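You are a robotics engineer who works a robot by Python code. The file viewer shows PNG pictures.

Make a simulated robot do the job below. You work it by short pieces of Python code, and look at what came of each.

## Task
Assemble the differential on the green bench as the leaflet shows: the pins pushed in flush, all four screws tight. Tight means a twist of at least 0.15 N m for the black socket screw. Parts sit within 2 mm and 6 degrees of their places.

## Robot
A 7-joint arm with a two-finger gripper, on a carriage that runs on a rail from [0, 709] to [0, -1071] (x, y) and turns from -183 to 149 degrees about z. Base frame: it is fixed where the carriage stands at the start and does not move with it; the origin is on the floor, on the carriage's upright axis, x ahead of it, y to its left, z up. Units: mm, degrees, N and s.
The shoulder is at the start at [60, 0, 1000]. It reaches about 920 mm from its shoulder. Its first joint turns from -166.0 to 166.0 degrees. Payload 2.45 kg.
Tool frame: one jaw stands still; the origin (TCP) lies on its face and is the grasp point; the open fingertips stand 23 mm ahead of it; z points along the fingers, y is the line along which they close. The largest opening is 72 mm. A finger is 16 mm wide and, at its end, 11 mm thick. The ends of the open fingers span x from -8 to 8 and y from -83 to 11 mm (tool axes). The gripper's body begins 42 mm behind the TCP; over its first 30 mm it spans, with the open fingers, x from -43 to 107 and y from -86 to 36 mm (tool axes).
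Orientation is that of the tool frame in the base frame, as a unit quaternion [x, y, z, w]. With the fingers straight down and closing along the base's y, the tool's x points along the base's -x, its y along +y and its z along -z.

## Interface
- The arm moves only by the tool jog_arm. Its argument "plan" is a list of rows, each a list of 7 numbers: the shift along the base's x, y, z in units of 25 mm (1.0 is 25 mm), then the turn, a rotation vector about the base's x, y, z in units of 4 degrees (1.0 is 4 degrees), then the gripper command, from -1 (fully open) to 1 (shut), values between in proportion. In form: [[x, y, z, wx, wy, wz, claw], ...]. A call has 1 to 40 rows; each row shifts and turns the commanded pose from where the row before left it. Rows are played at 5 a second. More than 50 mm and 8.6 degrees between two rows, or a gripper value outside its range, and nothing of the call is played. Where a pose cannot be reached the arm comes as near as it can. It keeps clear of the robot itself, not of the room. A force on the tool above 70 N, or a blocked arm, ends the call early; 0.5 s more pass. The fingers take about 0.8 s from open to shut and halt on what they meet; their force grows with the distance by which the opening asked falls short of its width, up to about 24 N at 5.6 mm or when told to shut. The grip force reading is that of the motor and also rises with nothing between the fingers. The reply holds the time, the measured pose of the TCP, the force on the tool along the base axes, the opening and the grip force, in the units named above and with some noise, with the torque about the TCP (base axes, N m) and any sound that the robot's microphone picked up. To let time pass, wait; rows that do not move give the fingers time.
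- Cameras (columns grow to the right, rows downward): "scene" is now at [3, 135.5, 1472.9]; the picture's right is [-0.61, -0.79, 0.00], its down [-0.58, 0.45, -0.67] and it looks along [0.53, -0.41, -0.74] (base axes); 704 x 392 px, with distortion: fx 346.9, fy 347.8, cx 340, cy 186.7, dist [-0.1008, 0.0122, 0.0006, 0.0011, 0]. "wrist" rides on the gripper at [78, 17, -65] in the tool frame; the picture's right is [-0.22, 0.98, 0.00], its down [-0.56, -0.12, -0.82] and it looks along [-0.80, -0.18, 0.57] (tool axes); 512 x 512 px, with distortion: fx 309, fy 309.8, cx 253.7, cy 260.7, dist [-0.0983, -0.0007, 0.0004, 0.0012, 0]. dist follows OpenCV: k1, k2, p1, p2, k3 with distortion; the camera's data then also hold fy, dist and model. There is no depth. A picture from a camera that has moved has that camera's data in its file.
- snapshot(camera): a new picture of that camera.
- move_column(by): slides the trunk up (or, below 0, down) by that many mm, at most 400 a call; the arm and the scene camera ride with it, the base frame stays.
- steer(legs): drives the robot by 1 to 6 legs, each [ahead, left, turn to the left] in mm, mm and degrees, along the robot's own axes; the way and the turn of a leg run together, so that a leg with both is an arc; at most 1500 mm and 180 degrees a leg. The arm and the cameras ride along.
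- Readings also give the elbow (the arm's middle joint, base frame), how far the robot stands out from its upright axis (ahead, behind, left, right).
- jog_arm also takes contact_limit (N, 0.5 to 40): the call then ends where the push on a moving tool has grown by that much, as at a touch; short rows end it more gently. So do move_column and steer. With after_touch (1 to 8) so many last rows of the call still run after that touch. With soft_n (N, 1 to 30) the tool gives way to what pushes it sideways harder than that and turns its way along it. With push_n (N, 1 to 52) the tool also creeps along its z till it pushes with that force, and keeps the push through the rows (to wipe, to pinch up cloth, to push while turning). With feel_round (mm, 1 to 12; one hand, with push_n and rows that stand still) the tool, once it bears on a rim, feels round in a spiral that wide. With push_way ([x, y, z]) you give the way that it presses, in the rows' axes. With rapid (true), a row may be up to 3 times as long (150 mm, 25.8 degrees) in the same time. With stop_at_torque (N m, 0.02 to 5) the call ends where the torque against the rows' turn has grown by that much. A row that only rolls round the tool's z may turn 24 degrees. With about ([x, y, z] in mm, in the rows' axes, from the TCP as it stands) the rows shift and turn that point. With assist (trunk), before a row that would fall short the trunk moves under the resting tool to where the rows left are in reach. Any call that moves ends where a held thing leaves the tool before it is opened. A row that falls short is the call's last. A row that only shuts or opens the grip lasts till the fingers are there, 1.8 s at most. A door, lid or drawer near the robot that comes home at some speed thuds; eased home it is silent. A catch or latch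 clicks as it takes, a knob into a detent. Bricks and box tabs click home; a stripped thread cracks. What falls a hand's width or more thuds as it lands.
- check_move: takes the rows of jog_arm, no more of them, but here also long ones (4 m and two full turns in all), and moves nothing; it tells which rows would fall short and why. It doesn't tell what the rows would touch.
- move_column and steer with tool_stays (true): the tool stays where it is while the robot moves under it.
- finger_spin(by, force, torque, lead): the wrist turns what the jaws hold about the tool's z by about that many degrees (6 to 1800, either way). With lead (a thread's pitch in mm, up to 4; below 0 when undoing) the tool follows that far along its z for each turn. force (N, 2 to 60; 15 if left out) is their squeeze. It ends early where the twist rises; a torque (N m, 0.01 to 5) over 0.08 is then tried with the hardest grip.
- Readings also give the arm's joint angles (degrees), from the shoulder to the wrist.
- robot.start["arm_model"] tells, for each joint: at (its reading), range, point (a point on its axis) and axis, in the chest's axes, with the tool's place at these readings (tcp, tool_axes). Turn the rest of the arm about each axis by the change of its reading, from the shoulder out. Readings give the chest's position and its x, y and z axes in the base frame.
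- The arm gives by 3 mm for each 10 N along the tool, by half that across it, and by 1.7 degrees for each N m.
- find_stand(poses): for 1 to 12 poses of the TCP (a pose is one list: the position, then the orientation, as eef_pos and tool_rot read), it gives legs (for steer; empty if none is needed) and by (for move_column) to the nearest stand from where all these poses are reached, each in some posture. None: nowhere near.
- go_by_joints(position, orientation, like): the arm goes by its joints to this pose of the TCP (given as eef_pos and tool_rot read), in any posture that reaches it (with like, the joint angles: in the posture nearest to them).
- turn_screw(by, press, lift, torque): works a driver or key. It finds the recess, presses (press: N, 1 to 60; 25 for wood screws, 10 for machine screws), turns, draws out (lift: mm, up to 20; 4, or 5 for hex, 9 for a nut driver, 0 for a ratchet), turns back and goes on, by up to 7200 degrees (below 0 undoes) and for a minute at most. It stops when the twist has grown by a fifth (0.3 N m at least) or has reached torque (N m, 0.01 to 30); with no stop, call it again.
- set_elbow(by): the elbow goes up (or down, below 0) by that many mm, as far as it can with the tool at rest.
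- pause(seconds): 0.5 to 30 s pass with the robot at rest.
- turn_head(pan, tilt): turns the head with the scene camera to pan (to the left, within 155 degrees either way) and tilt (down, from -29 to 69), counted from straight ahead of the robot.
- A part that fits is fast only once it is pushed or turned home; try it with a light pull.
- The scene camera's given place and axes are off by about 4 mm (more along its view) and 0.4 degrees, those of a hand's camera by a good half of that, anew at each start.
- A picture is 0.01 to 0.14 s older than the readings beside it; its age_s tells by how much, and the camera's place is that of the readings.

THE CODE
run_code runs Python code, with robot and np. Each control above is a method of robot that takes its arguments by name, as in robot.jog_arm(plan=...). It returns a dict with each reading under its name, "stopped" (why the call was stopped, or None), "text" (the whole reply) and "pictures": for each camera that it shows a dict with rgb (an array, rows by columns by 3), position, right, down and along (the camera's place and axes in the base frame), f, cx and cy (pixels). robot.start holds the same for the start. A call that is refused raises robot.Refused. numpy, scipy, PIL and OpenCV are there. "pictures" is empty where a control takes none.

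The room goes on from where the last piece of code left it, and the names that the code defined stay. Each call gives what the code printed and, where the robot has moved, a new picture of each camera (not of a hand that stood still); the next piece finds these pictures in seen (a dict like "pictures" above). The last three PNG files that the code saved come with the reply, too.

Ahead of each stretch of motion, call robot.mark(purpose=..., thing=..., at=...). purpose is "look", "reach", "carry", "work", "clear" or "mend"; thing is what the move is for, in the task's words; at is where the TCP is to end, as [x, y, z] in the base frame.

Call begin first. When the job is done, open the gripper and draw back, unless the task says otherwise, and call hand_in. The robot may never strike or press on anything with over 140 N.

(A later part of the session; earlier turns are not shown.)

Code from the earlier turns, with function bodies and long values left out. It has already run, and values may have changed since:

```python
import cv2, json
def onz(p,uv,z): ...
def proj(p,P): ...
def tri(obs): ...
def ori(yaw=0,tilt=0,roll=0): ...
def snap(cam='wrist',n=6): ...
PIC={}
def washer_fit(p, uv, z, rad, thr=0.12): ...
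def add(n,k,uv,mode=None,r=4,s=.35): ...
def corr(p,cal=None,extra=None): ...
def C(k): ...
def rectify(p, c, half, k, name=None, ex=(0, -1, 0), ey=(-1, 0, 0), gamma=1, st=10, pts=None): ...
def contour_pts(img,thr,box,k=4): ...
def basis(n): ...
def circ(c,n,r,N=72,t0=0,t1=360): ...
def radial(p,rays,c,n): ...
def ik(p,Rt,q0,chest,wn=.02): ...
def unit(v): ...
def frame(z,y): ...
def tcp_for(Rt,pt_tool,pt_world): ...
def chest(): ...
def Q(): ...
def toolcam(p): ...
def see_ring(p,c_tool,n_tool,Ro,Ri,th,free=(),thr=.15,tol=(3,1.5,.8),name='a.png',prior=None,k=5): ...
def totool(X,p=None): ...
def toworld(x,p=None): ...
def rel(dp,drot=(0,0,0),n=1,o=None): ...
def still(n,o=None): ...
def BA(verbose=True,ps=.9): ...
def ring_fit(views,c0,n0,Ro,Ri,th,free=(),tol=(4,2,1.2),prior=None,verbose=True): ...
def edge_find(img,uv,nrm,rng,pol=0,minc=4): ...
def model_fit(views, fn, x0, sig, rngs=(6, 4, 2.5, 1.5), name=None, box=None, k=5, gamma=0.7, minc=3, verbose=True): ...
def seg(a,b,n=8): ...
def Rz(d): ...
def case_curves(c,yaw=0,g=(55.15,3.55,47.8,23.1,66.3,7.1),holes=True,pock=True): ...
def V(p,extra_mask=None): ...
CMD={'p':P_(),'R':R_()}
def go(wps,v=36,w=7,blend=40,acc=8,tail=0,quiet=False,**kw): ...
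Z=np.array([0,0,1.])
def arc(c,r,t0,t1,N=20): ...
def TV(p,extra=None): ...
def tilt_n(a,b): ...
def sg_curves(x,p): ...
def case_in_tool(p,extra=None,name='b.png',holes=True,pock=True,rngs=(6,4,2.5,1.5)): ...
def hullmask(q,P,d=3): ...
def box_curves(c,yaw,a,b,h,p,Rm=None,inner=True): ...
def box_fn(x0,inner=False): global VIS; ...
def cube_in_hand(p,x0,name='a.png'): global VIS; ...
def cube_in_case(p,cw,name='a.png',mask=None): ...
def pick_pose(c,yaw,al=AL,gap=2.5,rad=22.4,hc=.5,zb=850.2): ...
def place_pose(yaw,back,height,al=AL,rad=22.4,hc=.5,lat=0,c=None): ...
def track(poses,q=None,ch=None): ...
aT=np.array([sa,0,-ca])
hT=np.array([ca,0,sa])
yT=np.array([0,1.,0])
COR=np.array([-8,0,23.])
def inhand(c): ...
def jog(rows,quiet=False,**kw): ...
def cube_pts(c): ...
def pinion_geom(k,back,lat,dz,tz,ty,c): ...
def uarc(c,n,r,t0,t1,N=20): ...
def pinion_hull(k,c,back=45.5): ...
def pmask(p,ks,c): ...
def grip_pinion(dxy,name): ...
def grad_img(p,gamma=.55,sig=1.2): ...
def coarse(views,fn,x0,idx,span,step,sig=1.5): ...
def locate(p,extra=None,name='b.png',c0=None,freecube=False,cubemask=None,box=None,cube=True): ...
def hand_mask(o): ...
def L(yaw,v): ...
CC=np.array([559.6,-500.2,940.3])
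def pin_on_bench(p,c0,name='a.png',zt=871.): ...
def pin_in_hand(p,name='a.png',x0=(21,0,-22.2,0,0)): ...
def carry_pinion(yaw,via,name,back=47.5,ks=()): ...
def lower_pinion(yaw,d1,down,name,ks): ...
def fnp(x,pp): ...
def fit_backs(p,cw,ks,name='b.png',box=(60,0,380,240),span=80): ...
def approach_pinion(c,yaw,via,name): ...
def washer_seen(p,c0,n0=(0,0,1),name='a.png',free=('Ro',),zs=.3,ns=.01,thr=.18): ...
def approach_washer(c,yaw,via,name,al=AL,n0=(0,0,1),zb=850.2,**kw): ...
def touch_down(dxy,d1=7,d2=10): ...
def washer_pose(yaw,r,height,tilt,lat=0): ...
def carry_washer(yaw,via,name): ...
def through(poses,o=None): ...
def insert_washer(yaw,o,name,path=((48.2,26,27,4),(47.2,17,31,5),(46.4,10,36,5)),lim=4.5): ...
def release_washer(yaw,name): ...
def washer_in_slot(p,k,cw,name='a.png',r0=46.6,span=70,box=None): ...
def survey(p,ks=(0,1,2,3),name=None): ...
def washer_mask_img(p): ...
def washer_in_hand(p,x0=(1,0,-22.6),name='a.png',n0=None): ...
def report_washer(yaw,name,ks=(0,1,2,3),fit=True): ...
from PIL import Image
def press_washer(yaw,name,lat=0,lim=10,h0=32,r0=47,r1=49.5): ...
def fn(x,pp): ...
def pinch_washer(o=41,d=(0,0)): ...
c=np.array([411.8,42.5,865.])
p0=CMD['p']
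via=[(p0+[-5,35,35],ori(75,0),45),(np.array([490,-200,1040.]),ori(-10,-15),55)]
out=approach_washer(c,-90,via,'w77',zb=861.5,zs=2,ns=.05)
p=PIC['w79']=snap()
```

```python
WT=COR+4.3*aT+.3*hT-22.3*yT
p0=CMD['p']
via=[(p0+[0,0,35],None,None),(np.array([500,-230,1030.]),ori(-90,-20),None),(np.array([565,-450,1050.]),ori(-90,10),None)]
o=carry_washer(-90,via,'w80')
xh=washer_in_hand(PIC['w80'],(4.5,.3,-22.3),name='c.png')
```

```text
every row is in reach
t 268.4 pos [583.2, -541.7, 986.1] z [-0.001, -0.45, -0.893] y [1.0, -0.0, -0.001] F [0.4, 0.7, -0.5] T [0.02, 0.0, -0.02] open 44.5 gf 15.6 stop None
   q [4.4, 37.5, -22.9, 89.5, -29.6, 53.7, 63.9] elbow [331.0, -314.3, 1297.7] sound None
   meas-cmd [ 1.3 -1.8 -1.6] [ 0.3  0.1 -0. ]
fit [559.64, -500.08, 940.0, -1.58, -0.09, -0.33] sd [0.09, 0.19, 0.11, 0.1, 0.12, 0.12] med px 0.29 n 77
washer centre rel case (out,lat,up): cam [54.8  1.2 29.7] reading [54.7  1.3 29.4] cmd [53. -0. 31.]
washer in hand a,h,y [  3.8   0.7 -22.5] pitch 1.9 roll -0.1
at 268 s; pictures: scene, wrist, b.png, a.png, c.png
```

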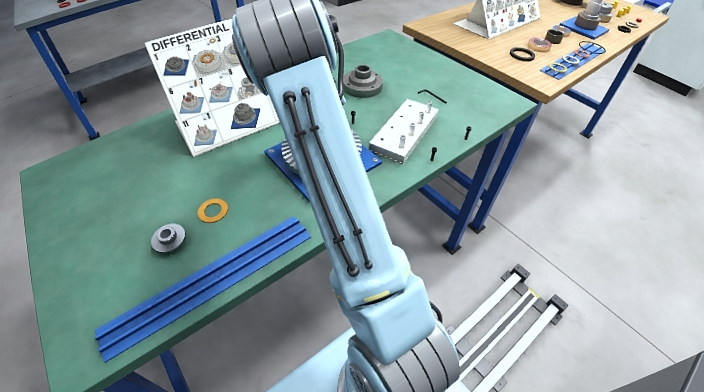

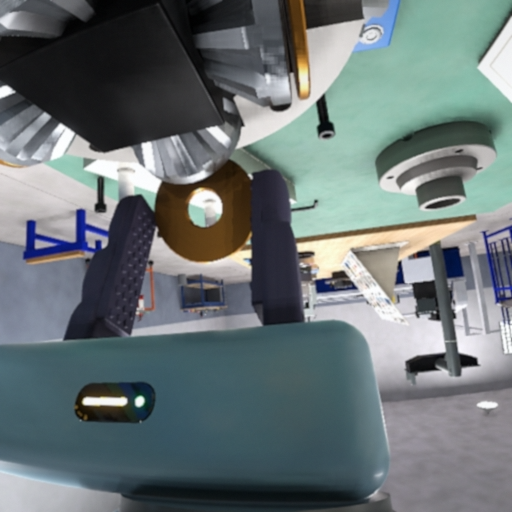

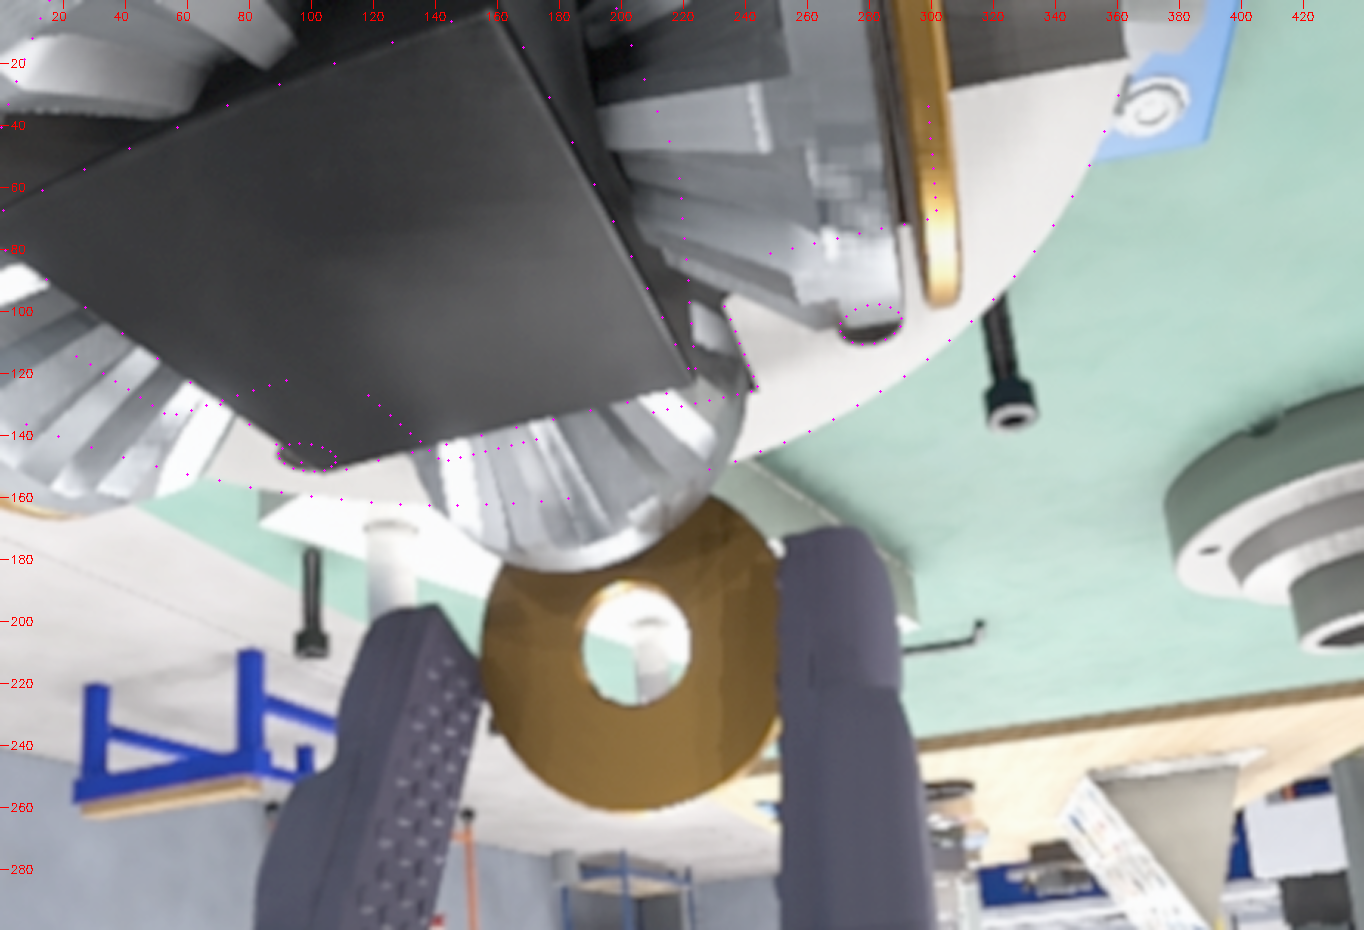

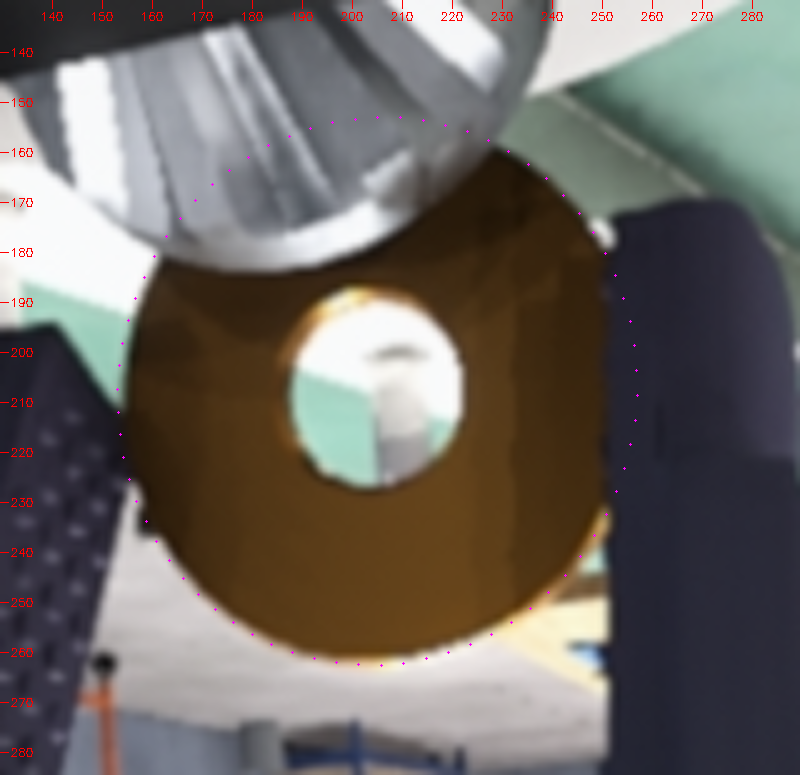

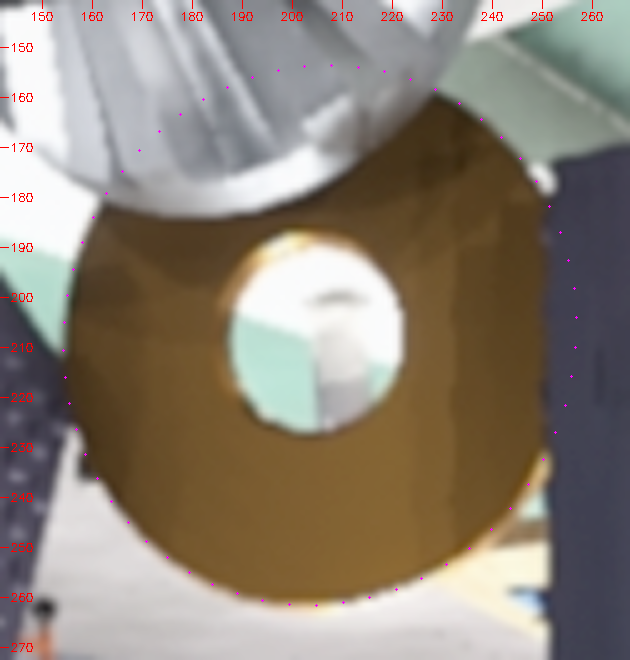

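```python
CUBE=np.array([-1.55,-.15,-.3])
WT=COR+4.0*aT+.4*hT-22.4*yT
o2=insert_washer(-90,o,'w81',path=((47.2,26,27,4),(45.5,18,28,5),(46.3,10,31,5)),lim=3.5)
```

```text
t 271.7 pos [582.9, -530.6, 966.2] z [-0.002, -0.513, -0.859] y [1.0, -0.007, 0.002] F [-2.0, 1.5, 0.3] T [0.06, 0.09, -0.01] open 44.5 gf 15.6 stop None
   q [-0.1, 39.3, -26.5, 93.0, -31.7, 48.4, 71.5] elbow [344.1, -292.5, 1289.7] sound None
   meas-cmd [ 1.5  0.3 -0.4] [ 0.2 -0.1 -0.4]
fit [560.26, -499.33, 940.74, -1.61, -0.08, -0.31] sd [0.11, 0.18, 0.1, 0.12, 0.13, 0.11] med px 0.31 n 58
washer centre rel case (out,lat,up): cam [45.8  0.2  9.8] reading [44.9  0.8 10.2] cmd [45.4 -0.6 10.7]
at 272 s; pictures: scene, wrist, b.png, a.png
```

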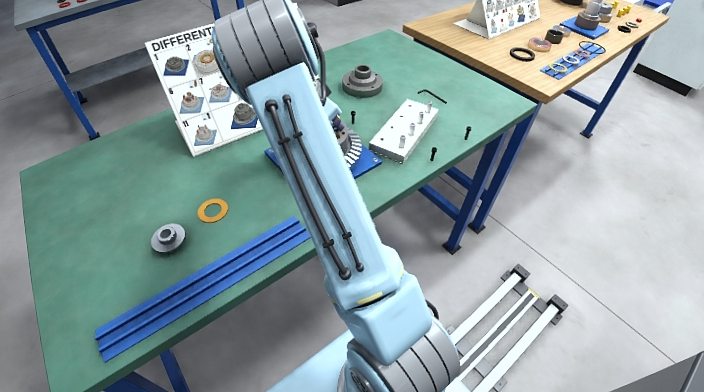

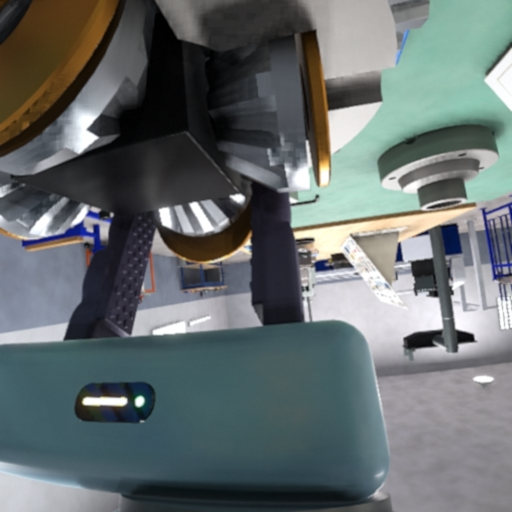

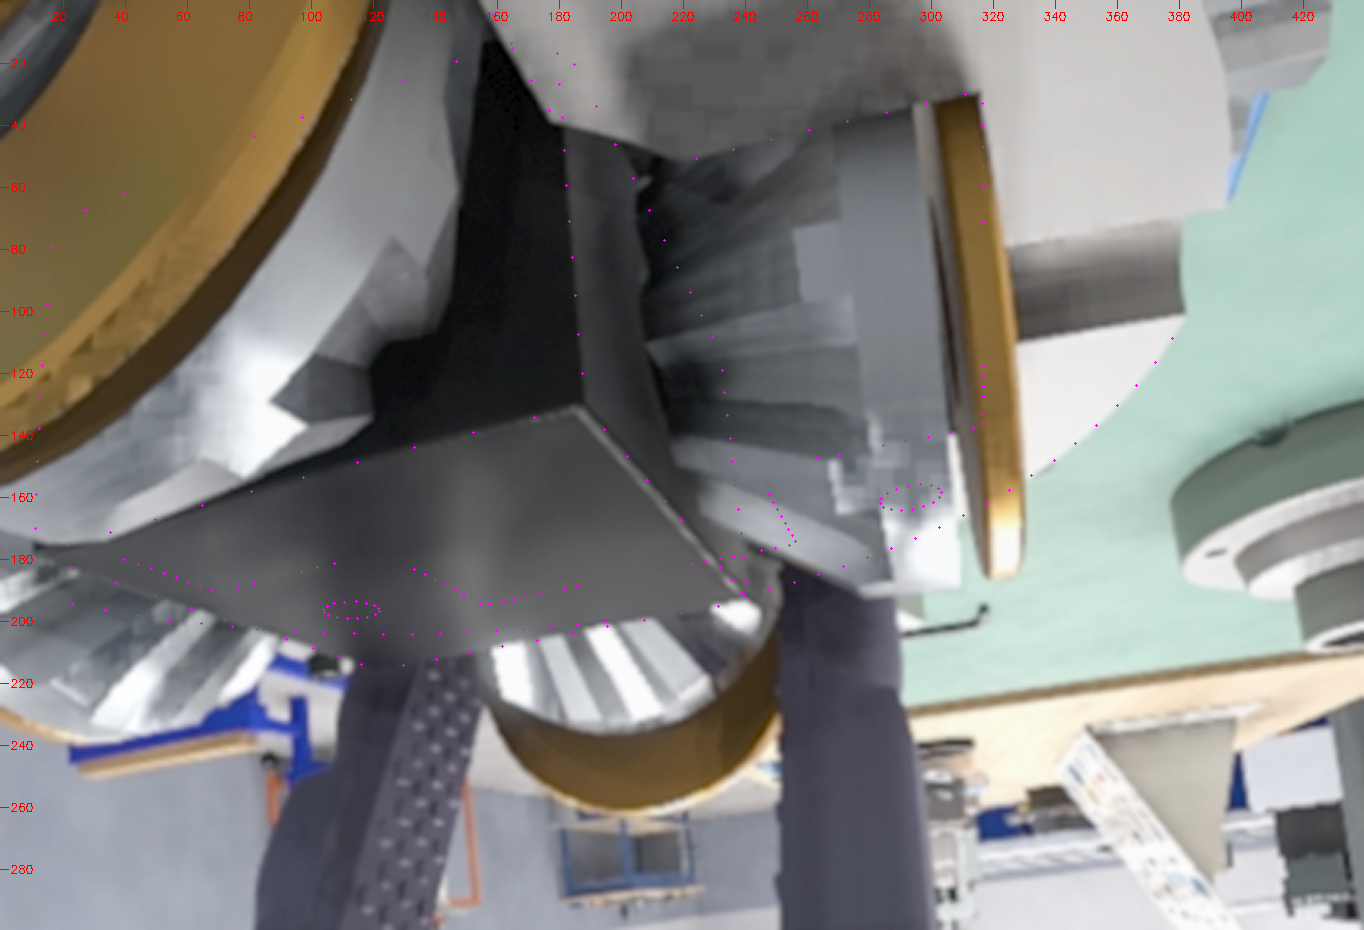

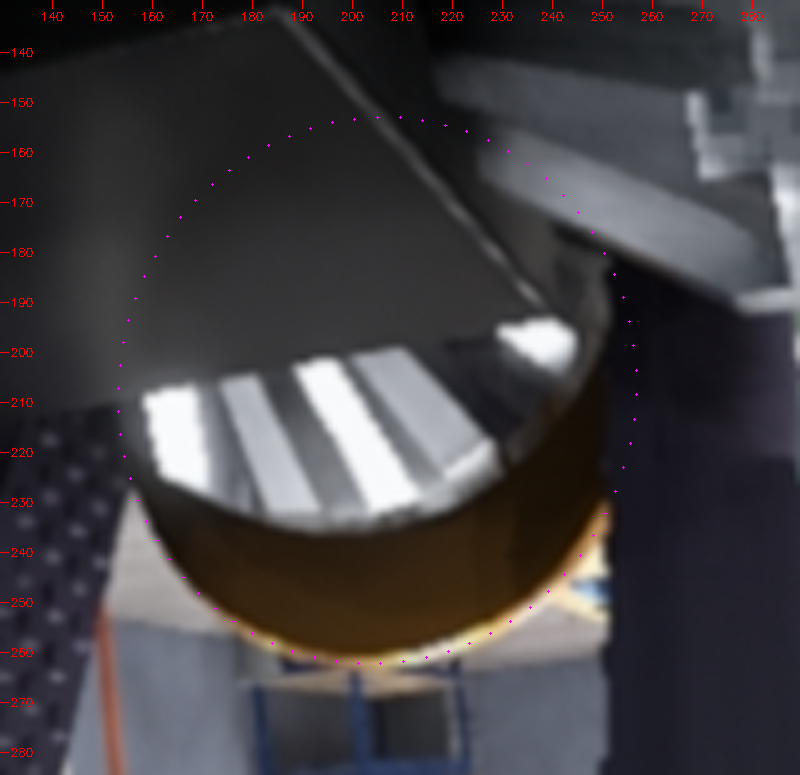

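```python
p=release_washer(-90,'w82')
x=survey(p,name='b.png');print(x)
washer_in_slot(p,3,x[:3],name='c.png')
```

```text
t 275.6 pos [572.9, -540.2, 1002.5] z [0.004, -0.001, -1.0] y [1.0, -0.003, 0.004] F [0.0, -0.2, -0.3] T [0.03, 0.0, -0.01] open 39.6 gf 0.1 stop None
   q [21.7, 36.6, -9.2, 81.7, -13.9, 72.9, 37.8] elbow [309.6, -380.9, 1298.4] sound None
   meas-cmd [ 2.3  0.  -0.8] [-0.1 -0.2 -0.2]
fit [560.18, -501.12, 939.42, -1.79, 0.22, -0.5] sd [0.09, 0.16, 0.19, 0.11, 0.15, 0.25] med px 0.33 n 109
[ 560.2 -501.1  939.4   -1.8    0.2   -0.5]
washer 3 r 46.7 lat -0.6 height -1.4
at 276 s; pictures: scene, wrist, a.png, b.png, c.png
```

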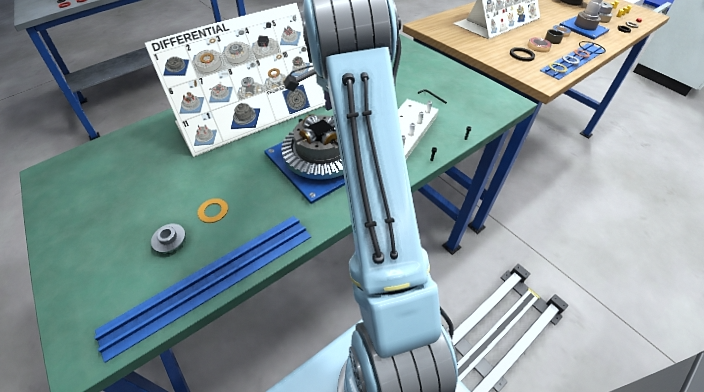

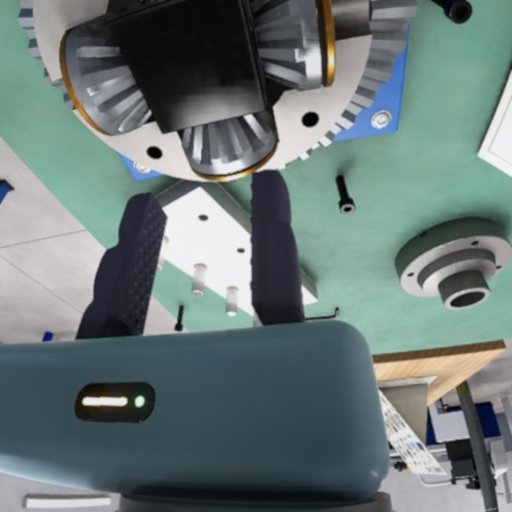

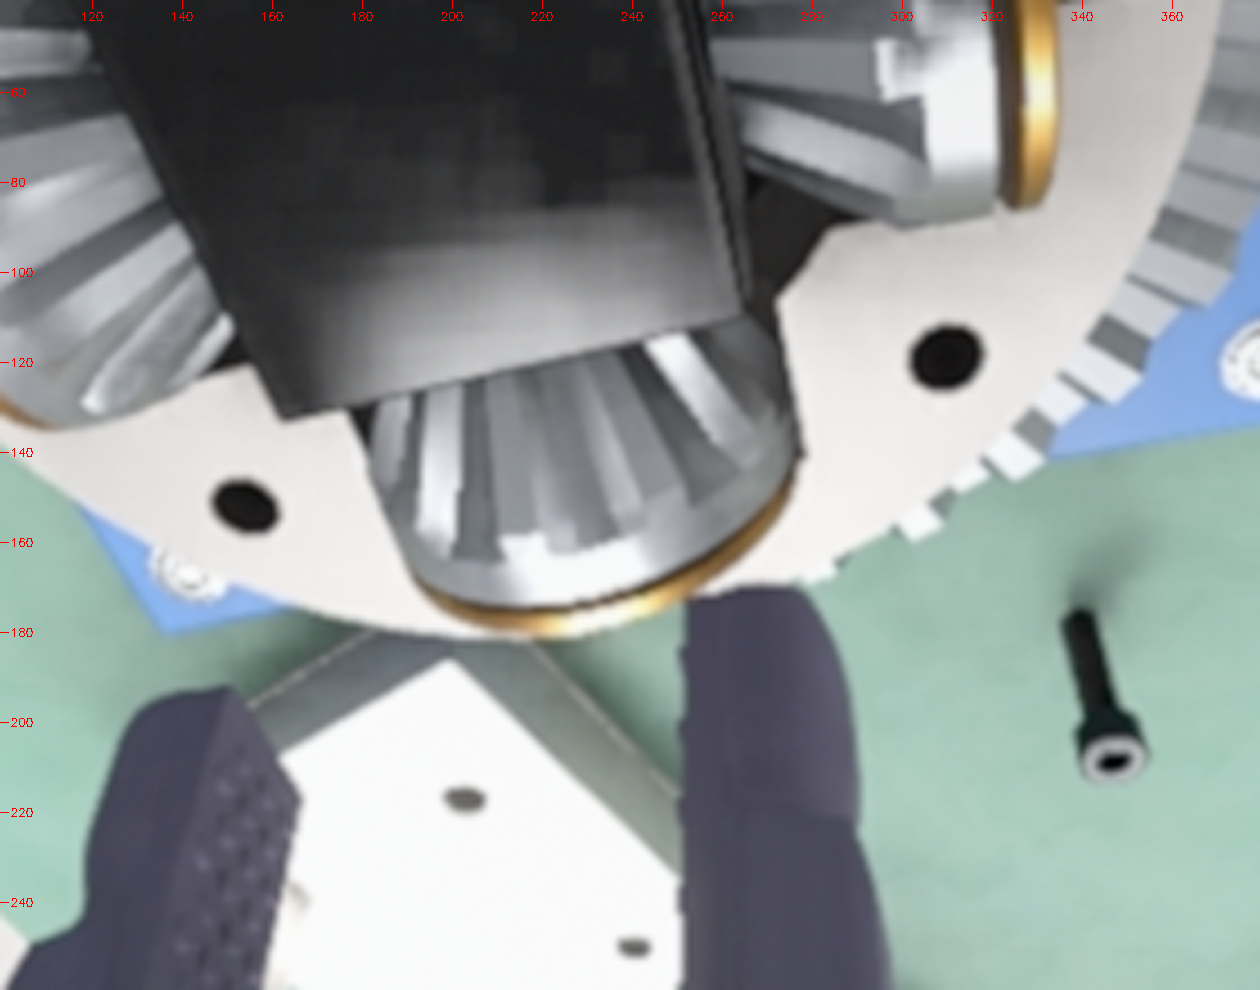

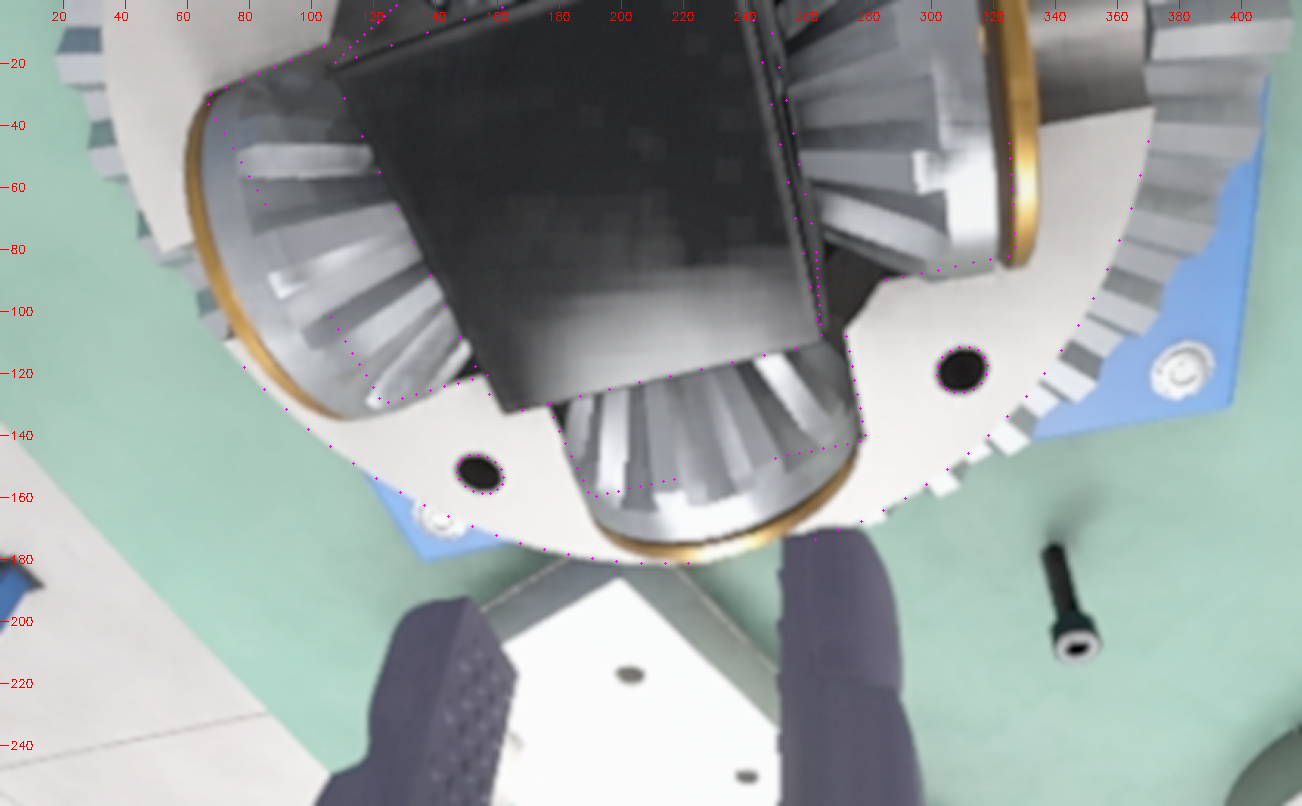

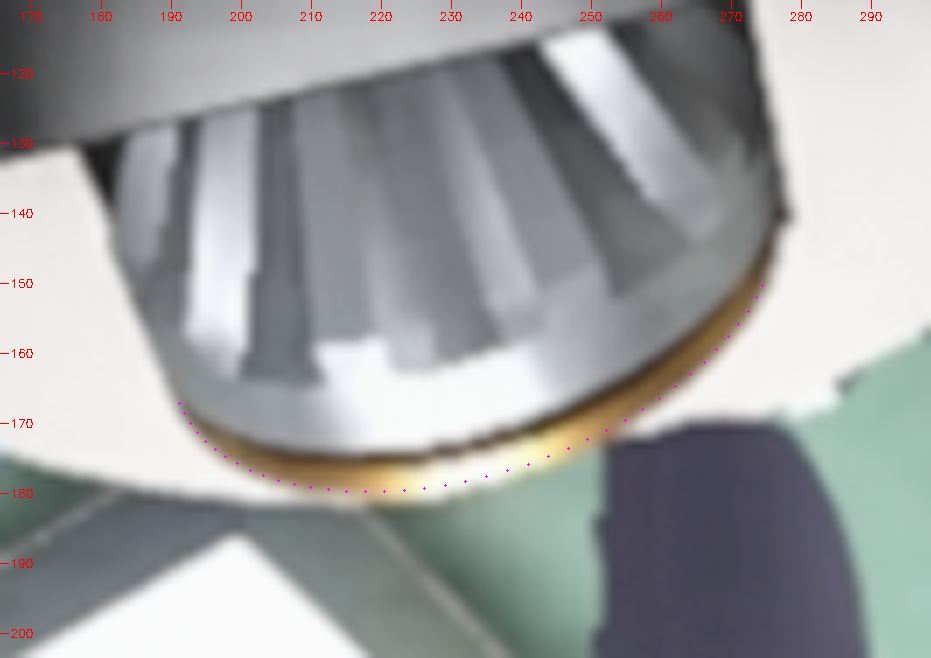

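```python
CUBE=np.array([-1.7,.1,-.4])
pins0=np.array([(450,-680,895),(470,-735,895),(492,-792,895),(513,-850,895)],float)
def views_of(P,keys=None,margin=10):
    out=[]
    for k,p in PIC.items():
        if keys and k not in keys: continue
        try:q=C(k)
        except Exception as e: continue
        d=(P-q['position']);c=d@q['along']/np.linalg.norm(d)
        if c<.62: continue
        u=proj(q,P);H,W=q['rgb'].shape[:2]
        if margin<u[0]<W-margin and margin<u[1]<H-margin:
            if H==512 and hand_mask(p.get('open',50))[int(u[1]),int(u[0])]: continue
            out.append((k,int(np.linalg.norm(d)),u.round().astype(int).tolist()))
    return out
for P in pins0: print(sorted([v for v in views_of(P) if v[0][0]=='w'],key=lambda v:v[1]))
print([k for k in PIC if k[0]=='s'])
def sheet(keys,P,half,name,k=None,pts=None,cols=4,size=340,gamma=.8):
    tiles=[]
    for key in keys:
        q=C(key);u=proj(q,P);d=np.linalg.norm(np.array(P)-q['position']);h=max(int(half*q['f']/d),8)
        x0,y0=int(u[0])-h,int(u[1])-h;kk=size/(2*h)
        M=np.array([[kk,0,(-x0+.5)*kk-.5],[0,kk,(-y0+.5)*kk-.5]])
        t=cv2.warpAffine(q['rgb'],M,(size,size),flags=cv2.INTER_CUBIC);t=(255*(t/255.)**gamma).astype(np.uint8)
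        st=10 if h>15 else 5
        for x in range((x0//st+1)*st,x0+2*h,st):
            X=int((x-x0+.5)*kk);cv2.line(t,(X,0),(X,5),(255,0,0),1)
            if x%(2*st)==0 or kk>5: cv2.putText(t,str(x),(X-10,16),0,.33,(255,0,0),1)
        for y in range((y0//st+1)*st,y0+2*h,st):
            Y=int((y-y0+.5)*kk);cv2.line(t,(0,Y),(5,Y),(255,0,0),1)
            if y%(2*st)==0 or kk>5: cv2.putText(t,str(y),(7,Y+4),0,.33,(255,0,0),1)
        cv2.putText(t,key,(size-45,size-8),0,.5,(255,255,0),1)
        if pts is not None:
            pp=pts(q) if callable(pts) else pts
            for a,b in np.atleast_2d(proj(q,pp)): cv2.circle(t,(int((a-x0+.5)*kk),int((b-y0+.5)*kk)),1,(255,0,255),-1)
        tiles.append(t)
    while len(tiles)%cols: tiles.append(np.zeros_like(tiles[0]))
    Image.fromarray(np.vstack([np.hstack(tiles[i:i+cols]) for i in range(0,len(tiles),cols)])).save(name)
```

```text
[('w2', 275, [84, 93]), ('w80', 310, [133, 191]), ('w42', 312, [135, 188]), ('w41', 315, [131, 159]), ('w82', 315, [164, 258]), ('w48', 326, [432, 238]), ('w43', 356, [209, 278])]
[('w2', 311, [43, 136]), ('w48', 345, [496, 222]), ('w80', 347, [178, 205]), ('w82', 348, [202, 283]), ('w81', 349, [182, 211]), ('w42', 352, [178, 194]), ('w41', 354, [175, 169]), ('w43', 388, [244, 298])]
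[('w2', 355, [12, 172]), ('w82', 388, [235, 304]), ('w80', 391, [214, 216]), ('w81', 394, [217, 217]), ('w42', 398, [212, 198]), ('w41', 399, [210, 177]), ('w1', 562, [234, 251])]
[('w80', 439, [241, 225]), ('w81', 444, [244, 223]), ('w42', 448, [239, 202]), ('w41', 449, [237, 184]), ('w1', 595, [208, 262])]
['s1', 's2', 's3', 's4', 's8', 's11', 's25', 's28', 's30', 's37', 's43', 's48', 's49', 's61', 's69', 's76']
at 276 s; pictures: none, as the robot has not moved
```

```python
pts=np.vstack([np.r_[P[:2],z] for P in pins0 for z in (876,905)])
sheet(['w2','w80','w42','w41','w82','w48','w43','s69','s1'],np.array([480,-750,890.]),120,'a.png',cols=3,size=460,pts=pts,gamma=1.6)
```

```text
at 276 s; pictures: a.png
```

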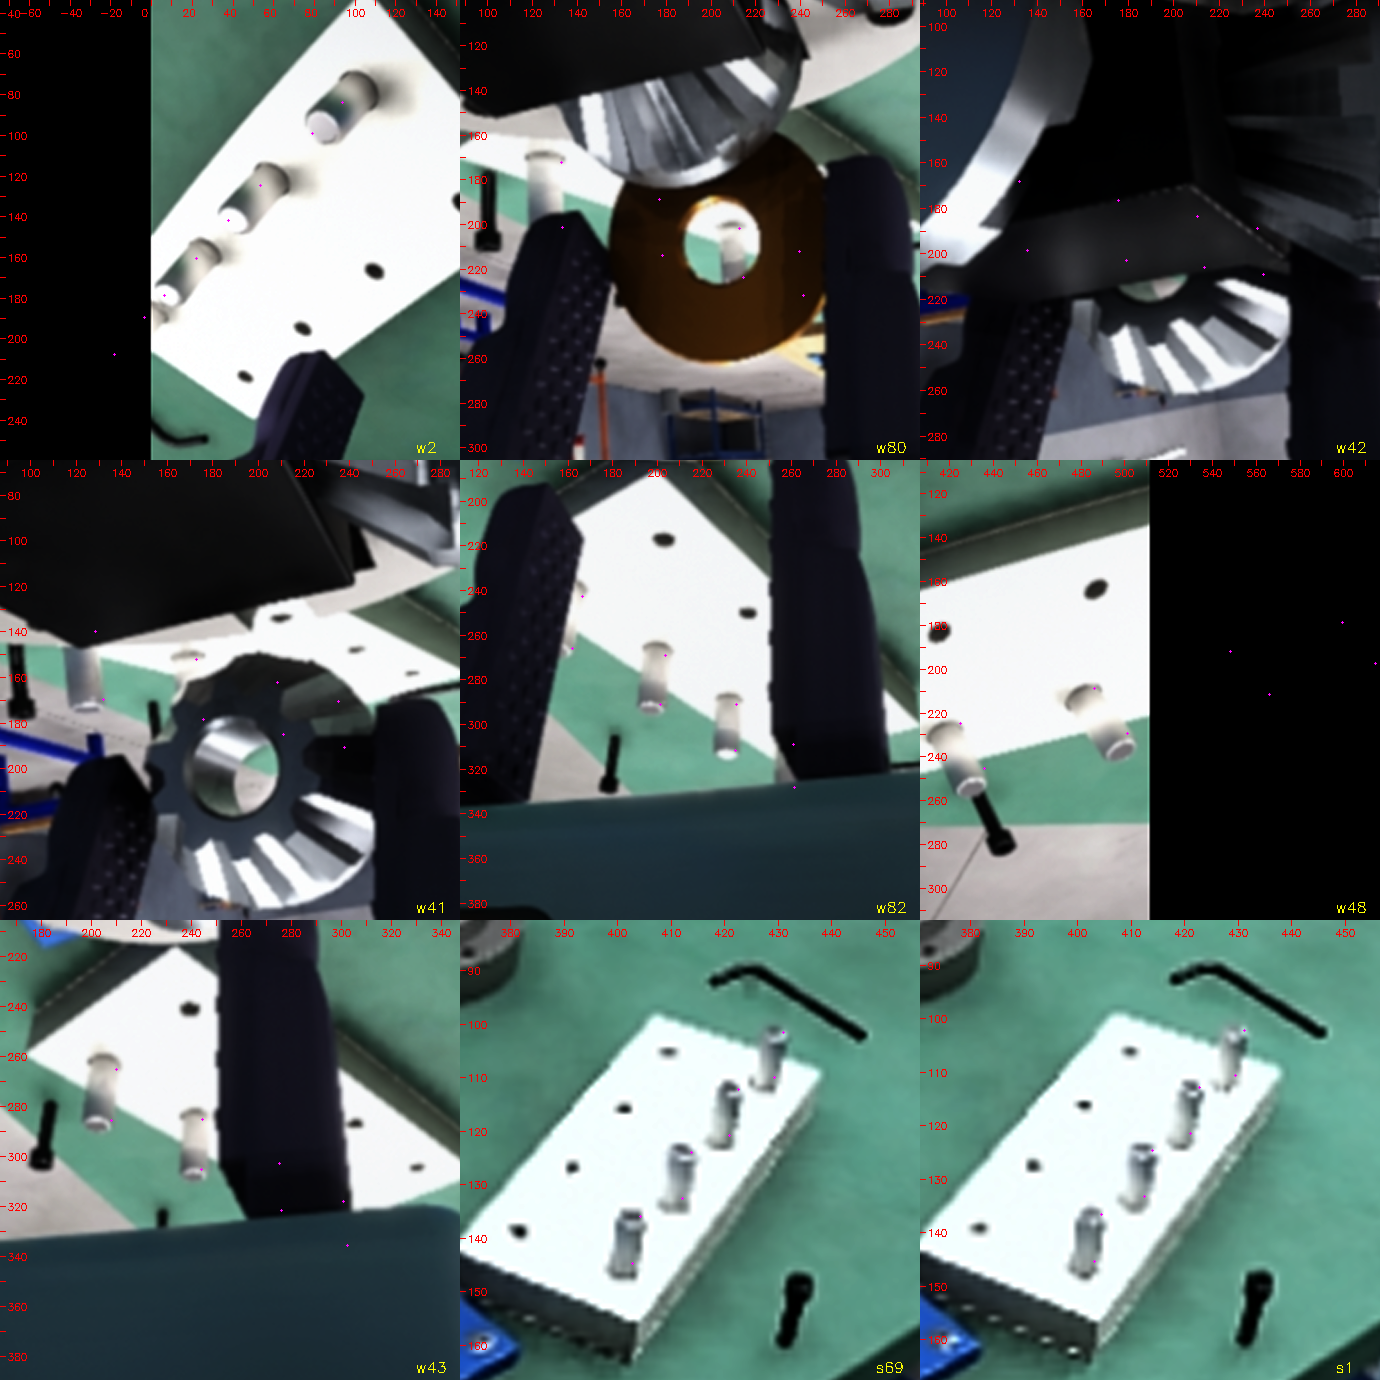

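```python
obs={'t1':[('w2',(84,96.5)),('w48',(430,253.5)),('w43',(203,287)),('w41',(125,173))],
't2':[('w2',(41,141)),('w48',(498,236)),('w43',(241,307)),('w82',(197.5,293))],
't3':[('w2',(8,179)),('w82',(231,313)),('s69',(421,112))],
'b1':[('w2',(101,79)),('w48',(419,230)),('w43',(205.5,262))],
'b2':[('w2',(57.5,122)),('w48',(481,213)),('w43',(241,284)),('w82',(200,268))]}
T={}
for k,o in obs.items():
    T[k],e=tri([(C(a),b) for a,b in o]);print(k,T[k],e)
print(onz(C('s69'),[(402.5,136),(412,124),(421,112),(429,101.5)],T['t1'][2]))
sheet(['w2','w48','w43','w41','w80','s69'],(T['t1']+T['b1'])/2,32,'a.png',cols=3,size=460,gamma=1.8,pts=np.vstack([circ(T['t1'],Z,6.5,16),circ(T['b1'],Z,6.5,16)]))
```

```text
t1 [ 447.7 -672.3  910.6] [[-1.1, -0.2], [-0.8, -1.9], [-0.8, -0.1], [0.7, 1.4]]
t2 [ 468.7 -727.8  911.1] [[-1.2, 1.2], [-1.1, -1.1], [-0.4, 0.1], [-0.1, 0.1]]
t3 [ 489.9 -782.9  911.2] [[0.5, -0.2], [-0.0, 0.1], [0.1, -0.1]]
b1 [ 447.9 -672.   878.5] [[-1.1, 0.4], [-1.7, -1.9], [-0.5, 1.4]]
b2 [ 468.3 -728.1  878.6] [[-0.4, 0.1], [-0.8, -1.0], [0.0, 0.7], [-0.2, -0.1]]
[[ 448.2 -671.1  910.6]
 [ 468.1 -725.3  910.6]
 [ 490.4 -783.1  910.6]
 [ 511.4 -838.3  910.6]]
at 276 s; pictures: a.png
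```

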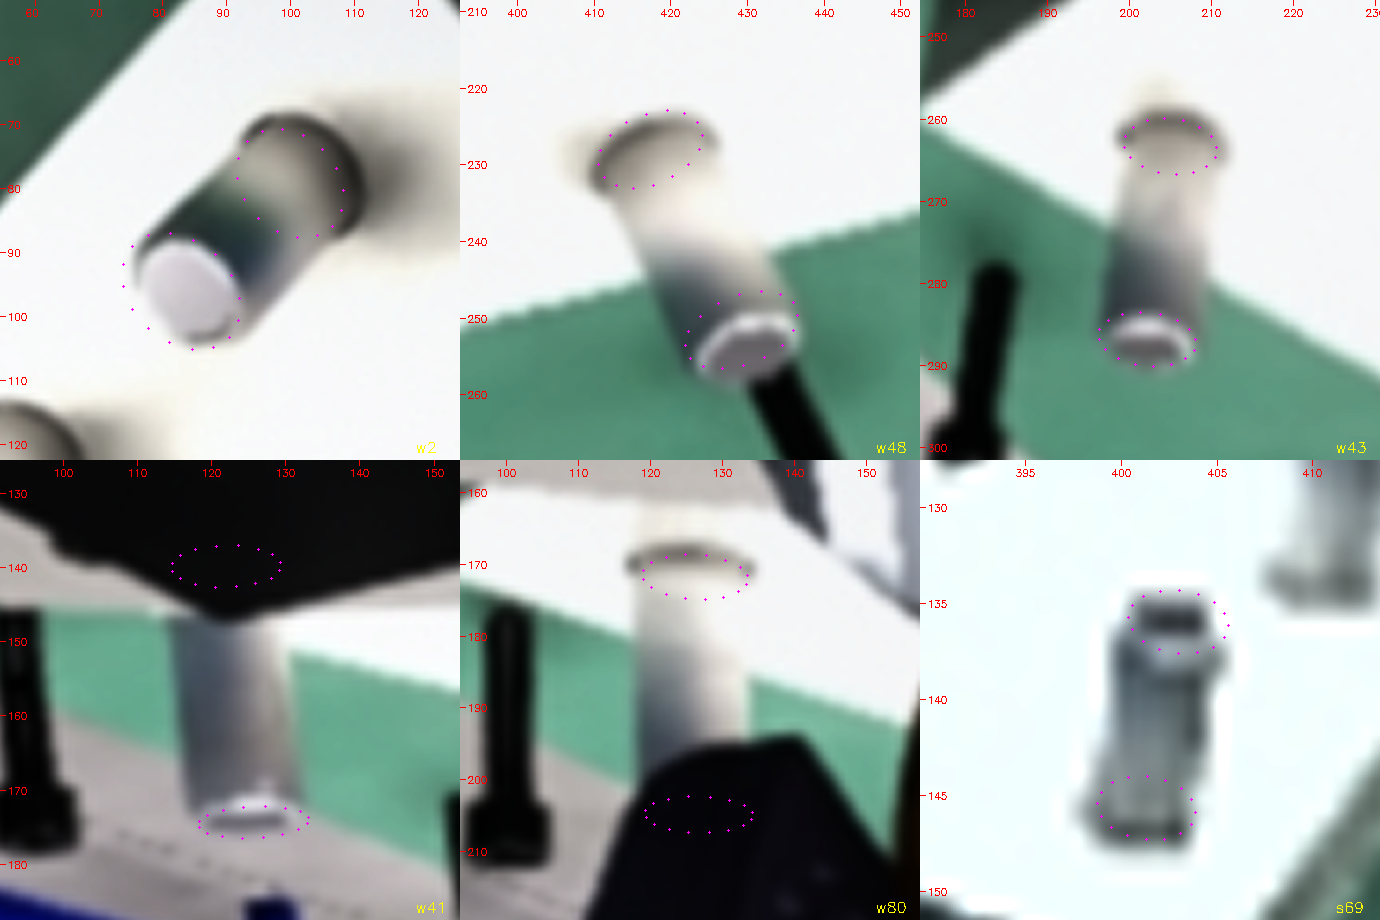

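```python
PINS=np.array([(447.8,-672.2,911),(468.6,-727.9,911),(489.8,-783.2,911),(510.9,-838.6,911)])
am=robot.start['arm_model'];print(am)
```

```text
{'at': [89.19, 7.35, 11.81, 99.24, -27.14, 87.48, -102.59], 'range': [[-164.0, 164.0], [-84.0, 118.0], [-147.0, 147.0], [2.0, 147.0], [-164.0, 164.0], [-164.0, 164.0], [-172.0, 172.0]], 'point': [[60.0, 0.0, -168.4], [60.0, 0.0, 0.0], [60.2, -15.6, 120.8], [69.1, -89.0, 397.7], [92.8, -196.7, 405.1], [140.2, -402.7, 342.7], [140.3, -402.7, 272.7]], 'axis': [[0.0, 0.0, -1.0], [0.9999, 0.0141, 0.0], [0.0018, -0.1279, 0.9918], [0.9759, 0.2167, 0.0262], [0.2152, -0.9347, -0.2829], [0.8451, -0.1892, -0.5], [0.0001, -0.0002, -1.0]], 'slides': [False, False, False, False, False, False, False], 'tcp': [140.3, -402.7, 161.1], 'tool_axes': [[-1.0, 0.0004, -0.0001], [0.0004, 1.0, -0.0002], [0.0001, -0.0002, -1.0]]}
at 276 s; pictures: none, as the robot has not moved
```

```python
BE=60.;PR=6.6
dT=np.array([-np.sin(np.radians(BE)),0,np.cos(np.radians(BE))]);GP=np.array([0,-PR,14.]);EP=9.
PT=GP-EP*dT   # trailing end of the pin in the tool frame
def pin_pick(top,psi,gap=0): 
    Rt=ori(psi,-BE);return tcp_for(Rt,PT-[0,gap,0],top),Rt
def pin_pose(k,rt,h=0,lat=0,dt=0):
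    Rt=ori(90*k+180,90-BE+dt);return tcp_for(Rt,PT,CC+L(90*k,(rt,lat,h))),Rt
print(ori(0,30).apply(dT),ori(120,-60).apply(dT))
for yc in(-560,-680):
    ch=chest();ch=ch+[0,yc+276,0]
    print('carriage',yc)
    keep=dict(CMD)
    q=Q()
    CMD.update(p=keep['p']+[0,yc+276,80])
    up=np.array([0,0,70.])
    pk=lambda i,psi:[(pin_pick(PINS[i],psi)[0]+up*1.5,ori(psi,-BE)),pin_pick(PINS[i],psi),(pin_pick(PINS[i],psi)[0]+up,ori(psi,-BE))]
    ins=lambda k:[(pin_pose(k,110)[0]+up,pin_pose(k,110)[1]),pin_pose(k,110)]
    seq=[(np.array([500,-700,1080.]),ori(0,0))]+pk(0,125)+ins(2)+pk(1,115)+ins(0)+pk(2,110)+ins(3)+pk(3,110)+[(np.array([520,-600,1080.]),ori(0,0))]+ins(1)
    track(seq,q,ch)
    CMD.update(keep)
```

```text
[ 1.  0. -0.] [ 0.  0. -1.]
carriage -560
[ 500. -700. 1080.] [ 25.  17.  10. 100. -24.  74. -35.] err 0.0 elbow [ 204. -621. 1375.] wrist [ 500. -700. 1262.]
[ 435. -666. 1014.] [  -0.   12.    5.  144. -121.   61.  -43.] err 0.0 elbow [ 183. -557. 1387.] wrist [ 345. -537. 1105.]
[ 435. -666.  909.] [   0.   32.    6.  147. -138.   73.  -24.] err 3.4 elbow [ 307. -558. 1323.] wrist [ 350. -536. 1000.]
[ 435. -666.  979.] [   1.   18.    7.  146. -128.   65.  -35.] err 1.7 elbow [ 224. -559. 1372.] wrist [ 345. -537. 1070.]
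[ 452. -494. 1022.] [ -3.   4.  10. 135. -36.  15.  39.] err 0.0 elbow [ 127. -550. 1401.] wrist [ 361. -494. 1180.]
[ 452. -494.  952.] [   2.   14.   17.  140. -112.   13.  116.] err 0.1 elbow [ 194. -555. 1384.] wrist [ 361. -493. 1110.]
[ 457. -720. 1014.] [   9.   17.    7.  137. -117.   62.  -48.] err 0.1 elbow [ 211. -580. 1377.] wrist [ 391. -577. 1105.]
[ 457. -720.  909.] [   8.   33.    6.  140. -133.   71.  -28.] err 0.0 elbow [ 313. -592. 1316.] wrist [ 391. -577. 1000.]
[ 457. -720.  979.] [   8.   22.    6.  138. -123.   64.  -40.] err 0.0 elbow [ 245. -583. 1361.] wrist [ 391. -577. 1070.]
[ 668. -507. 1022.] [  25.   65.   78.   64.  -90.  123. -172.] err 64.4 elbow [ 411. -685. 1162.] wrist [ 692. -519. 1183.]
[ 668. -507.  952.] [  24.   70.   74.   66.  -90.  119. -172.] err 58.2 elbow [ 425. -684. 1131.] wrist [ 703. -514. 1116.]
[ 479. -774. 1014.] [  52.   30.   53.  130. -128.   86.  -65.] err 27.3 elbow [ 218. -716. 1340.] wrist [ 426. -626. 1105.]
[ 479. -774.  909.] [  42.   43.   40.  132. -142.   93.  -52.] err 0.0 elbow [ 297. -739. 1278.] wrist [ 426. -626. 1000.]
[ 479. -774.  979.] [  44.   31.   43.  131. -130.   84.  -57.] err 0.0 elbow [ 246. -706. 1330.] wrist [ 426. -626. 1070.]
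[ 553. -608. 1022.] [  57.   46.   68.   97.  -34.   72. -101.] err 0.0 elbow [ 254. -795. 1270.] wrist [ 553. -699. 1180.]
[ 553. -608.  952.] [  54.   50.   61.  102.  -31.   61. -100.] err 0.0 elbow [ 275. -800. 1248.] wrist [ 553. -699. 1110.]
[ 501. -829. 1014.] [  27.   24.   12.  123. -120.   58.  -55.] err 0.0 elbow [ 240. -644. 1355.] wrist [ 447. -682. 1105.]
[ 501. -829.  909.] [  25.   38.   10.  126. -135.   66.  -38.] err 0.0 elbow [ 313. -672. 1297.] wrist [ 447. -682. 1000.]
[ 501. -829.  979.] [  25.   28.   10.  125. -125.   59.  -48.] err 0.0 elbow [ 265. -650. 1339.] wrist [ 447. -682. 1070.]
[ 520. -600. 1080.] [ 19.  18.  18. 100. -27.  74. -20.] err 0.0 elbow [ 214. -600. 1374.] wrist [ 520. -600. 1262.]
[ 566. -392. 1022.] [-30.  36.  -5.  84. -51.  90.  98.] err 0.0 elbow [ 293. -428. 1306.] wrist [ 566. -301. 1180.]
[ 566. -392.  952.] [-29.  41.  -4.  88. -49.  80. 107.] err 0.0 elbow [ 316. -419. 1283.] wrist [ 566. -301. 1110.]
carriage -680
[ 500. -700. 1080.] [ 12.  15.  12. 104. -23.  73. -19.] err 0.0 elbow [ 197. -702. 1382.] wrist [ 500. -700. 1262.]
[ 435. -666. 1014.] [ -19.   16.    9.  139. -104.   73.  -50.] err 0.0 elbow [ 195. -628. 1380.] wrist [ 345. -537. 1105.]
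[ 435. -666.  909.] [ -20.   33.    8.  142. -116.   75.  -27.] err 0.0 elbow [ 295. -588. 1318.] wrist [ 345. -537. 1000.]
[ 435. -666.  979.] [ -20.   21.    7.  141. -108.   73.  -42.] err 0.0 elbow [ 227. -613. 1364.] wrist [ 345. -537. 1070.]
[ 452. -494. 1022.] [-27.  10.   5. 128. -52.  27.  65.] err 0.0 elbow [ 153. -628. 1392.] wrist [ 361. -494. 1180.]
[ 452. -494.  952.] [-37.  18.  -7. 133. -80.  16. 100.] err 0.0 elbow [ 191. -585. 1373.] wrist [ 361. -494. 1110.]
[ 457. -720. 1014.] [ -19.   18.   -2.  134. -100.   70.  -52.] err 0.0 elbow [ 213. -628. 1373.] wrist [ 391. -577. 1105.]
[ 457. -720.  909.] [ -18.   34.   -1.  137. -111.   69.  -29.] err 0.0 elbow [ 305. -600. 1314.] wrist [ 391. -577. 1000.]
[ 457. -720.  979.] [ -18.   23.   -1.  136. -104.   69.  -44.] err 0.0 elbow [ 243. -620. 1358.] wrist [ 391. -577. 1070.]
[ 668. -507. 1022.] [  11.   67.   76.   54.  -90.  127. -172.] err 52.9 elbow [ 437. -715. 1150.] wrist [ 702. -528. 1183.]
[ 668. -507.  952.] [  10.   72.   73.   55.  -90.  123. -172.] err 46.9 elbow [ 449. -713. 1116.] wrist [ 713. -522. 1115.]
[ 479. -774. 1014.] [  31.   28.   49.  130. -118.   95.  -62.] err 15.5 elbow [ 255. -764. 1346.] wrist [ 426. -626. 1105.]
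[ 479. -774.  909.] [  22.   42.   38.  133. -129.   98.  -47.] err 0.0 elbow [ 340. -767. 1282.] wrist [ 426. -626. 1000.]
[ 479. -774.  979.] [  24.   30.   40.  132. -119.   92.  -55.] err 0.0 elbow [ 280. -750. 1334.] wrist [ 426. -626. 1070.]
[ 553. -608. 1022.] [ 45.  43.  68. 101. -30.  61. -86.] err 0.0 elbow [ 289. -860. 1283.] wrist [ 553. -699. 1180.]
[ 553. -608.  952.] [ 42.  47.  60. 106. -28.  50. -86.] err 0.0 elbow [ 314. -862. 1261.] wrist [ 553. -699. 1110.]
[ 501. -829. 1014.] [   9.   22.   11.  127. -110.   68.  -56.] err 0.0 elbow [ 246. -702. 1361.] wrist [ 447. -682. 1105.]
[ 501. -829.  909.] [   7.   36.    8.  130. -122.   72.  -37.] err 0.0 elbow [ 329. -708. 1303.] wrist [ 447. -682. 1000.]
[ 501. -829.  979.] [   7.   26.    9.  128. -114.   68.  -49.] err 0.0 elbow [ 273. -701. 1345.] wrist [ 447. -682. 1070.]
[ 520. -600. 1080.] [  1.  18.  14.  99. -26.  75.  -6.] err 0.0 elbow [ 222. -674. 1373.] wrist [ 520. -600. 1262.]
[ 566. -392. 1022.] [-42.  46. -10.  65. -51. 106.  94.] err 0.0 elbow [ 300. -474. 1256.] wrist [ 566. -301. 1180.]
[ 566. -392.  952.] [-41.  49.  -8.  70. -47.  95. 103.] err 0.0 elbow [ 315. -467. 1235.] wrist [ 566. -301. 1110.]
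at 276 s; pictures: none, as the robot has not moved
```

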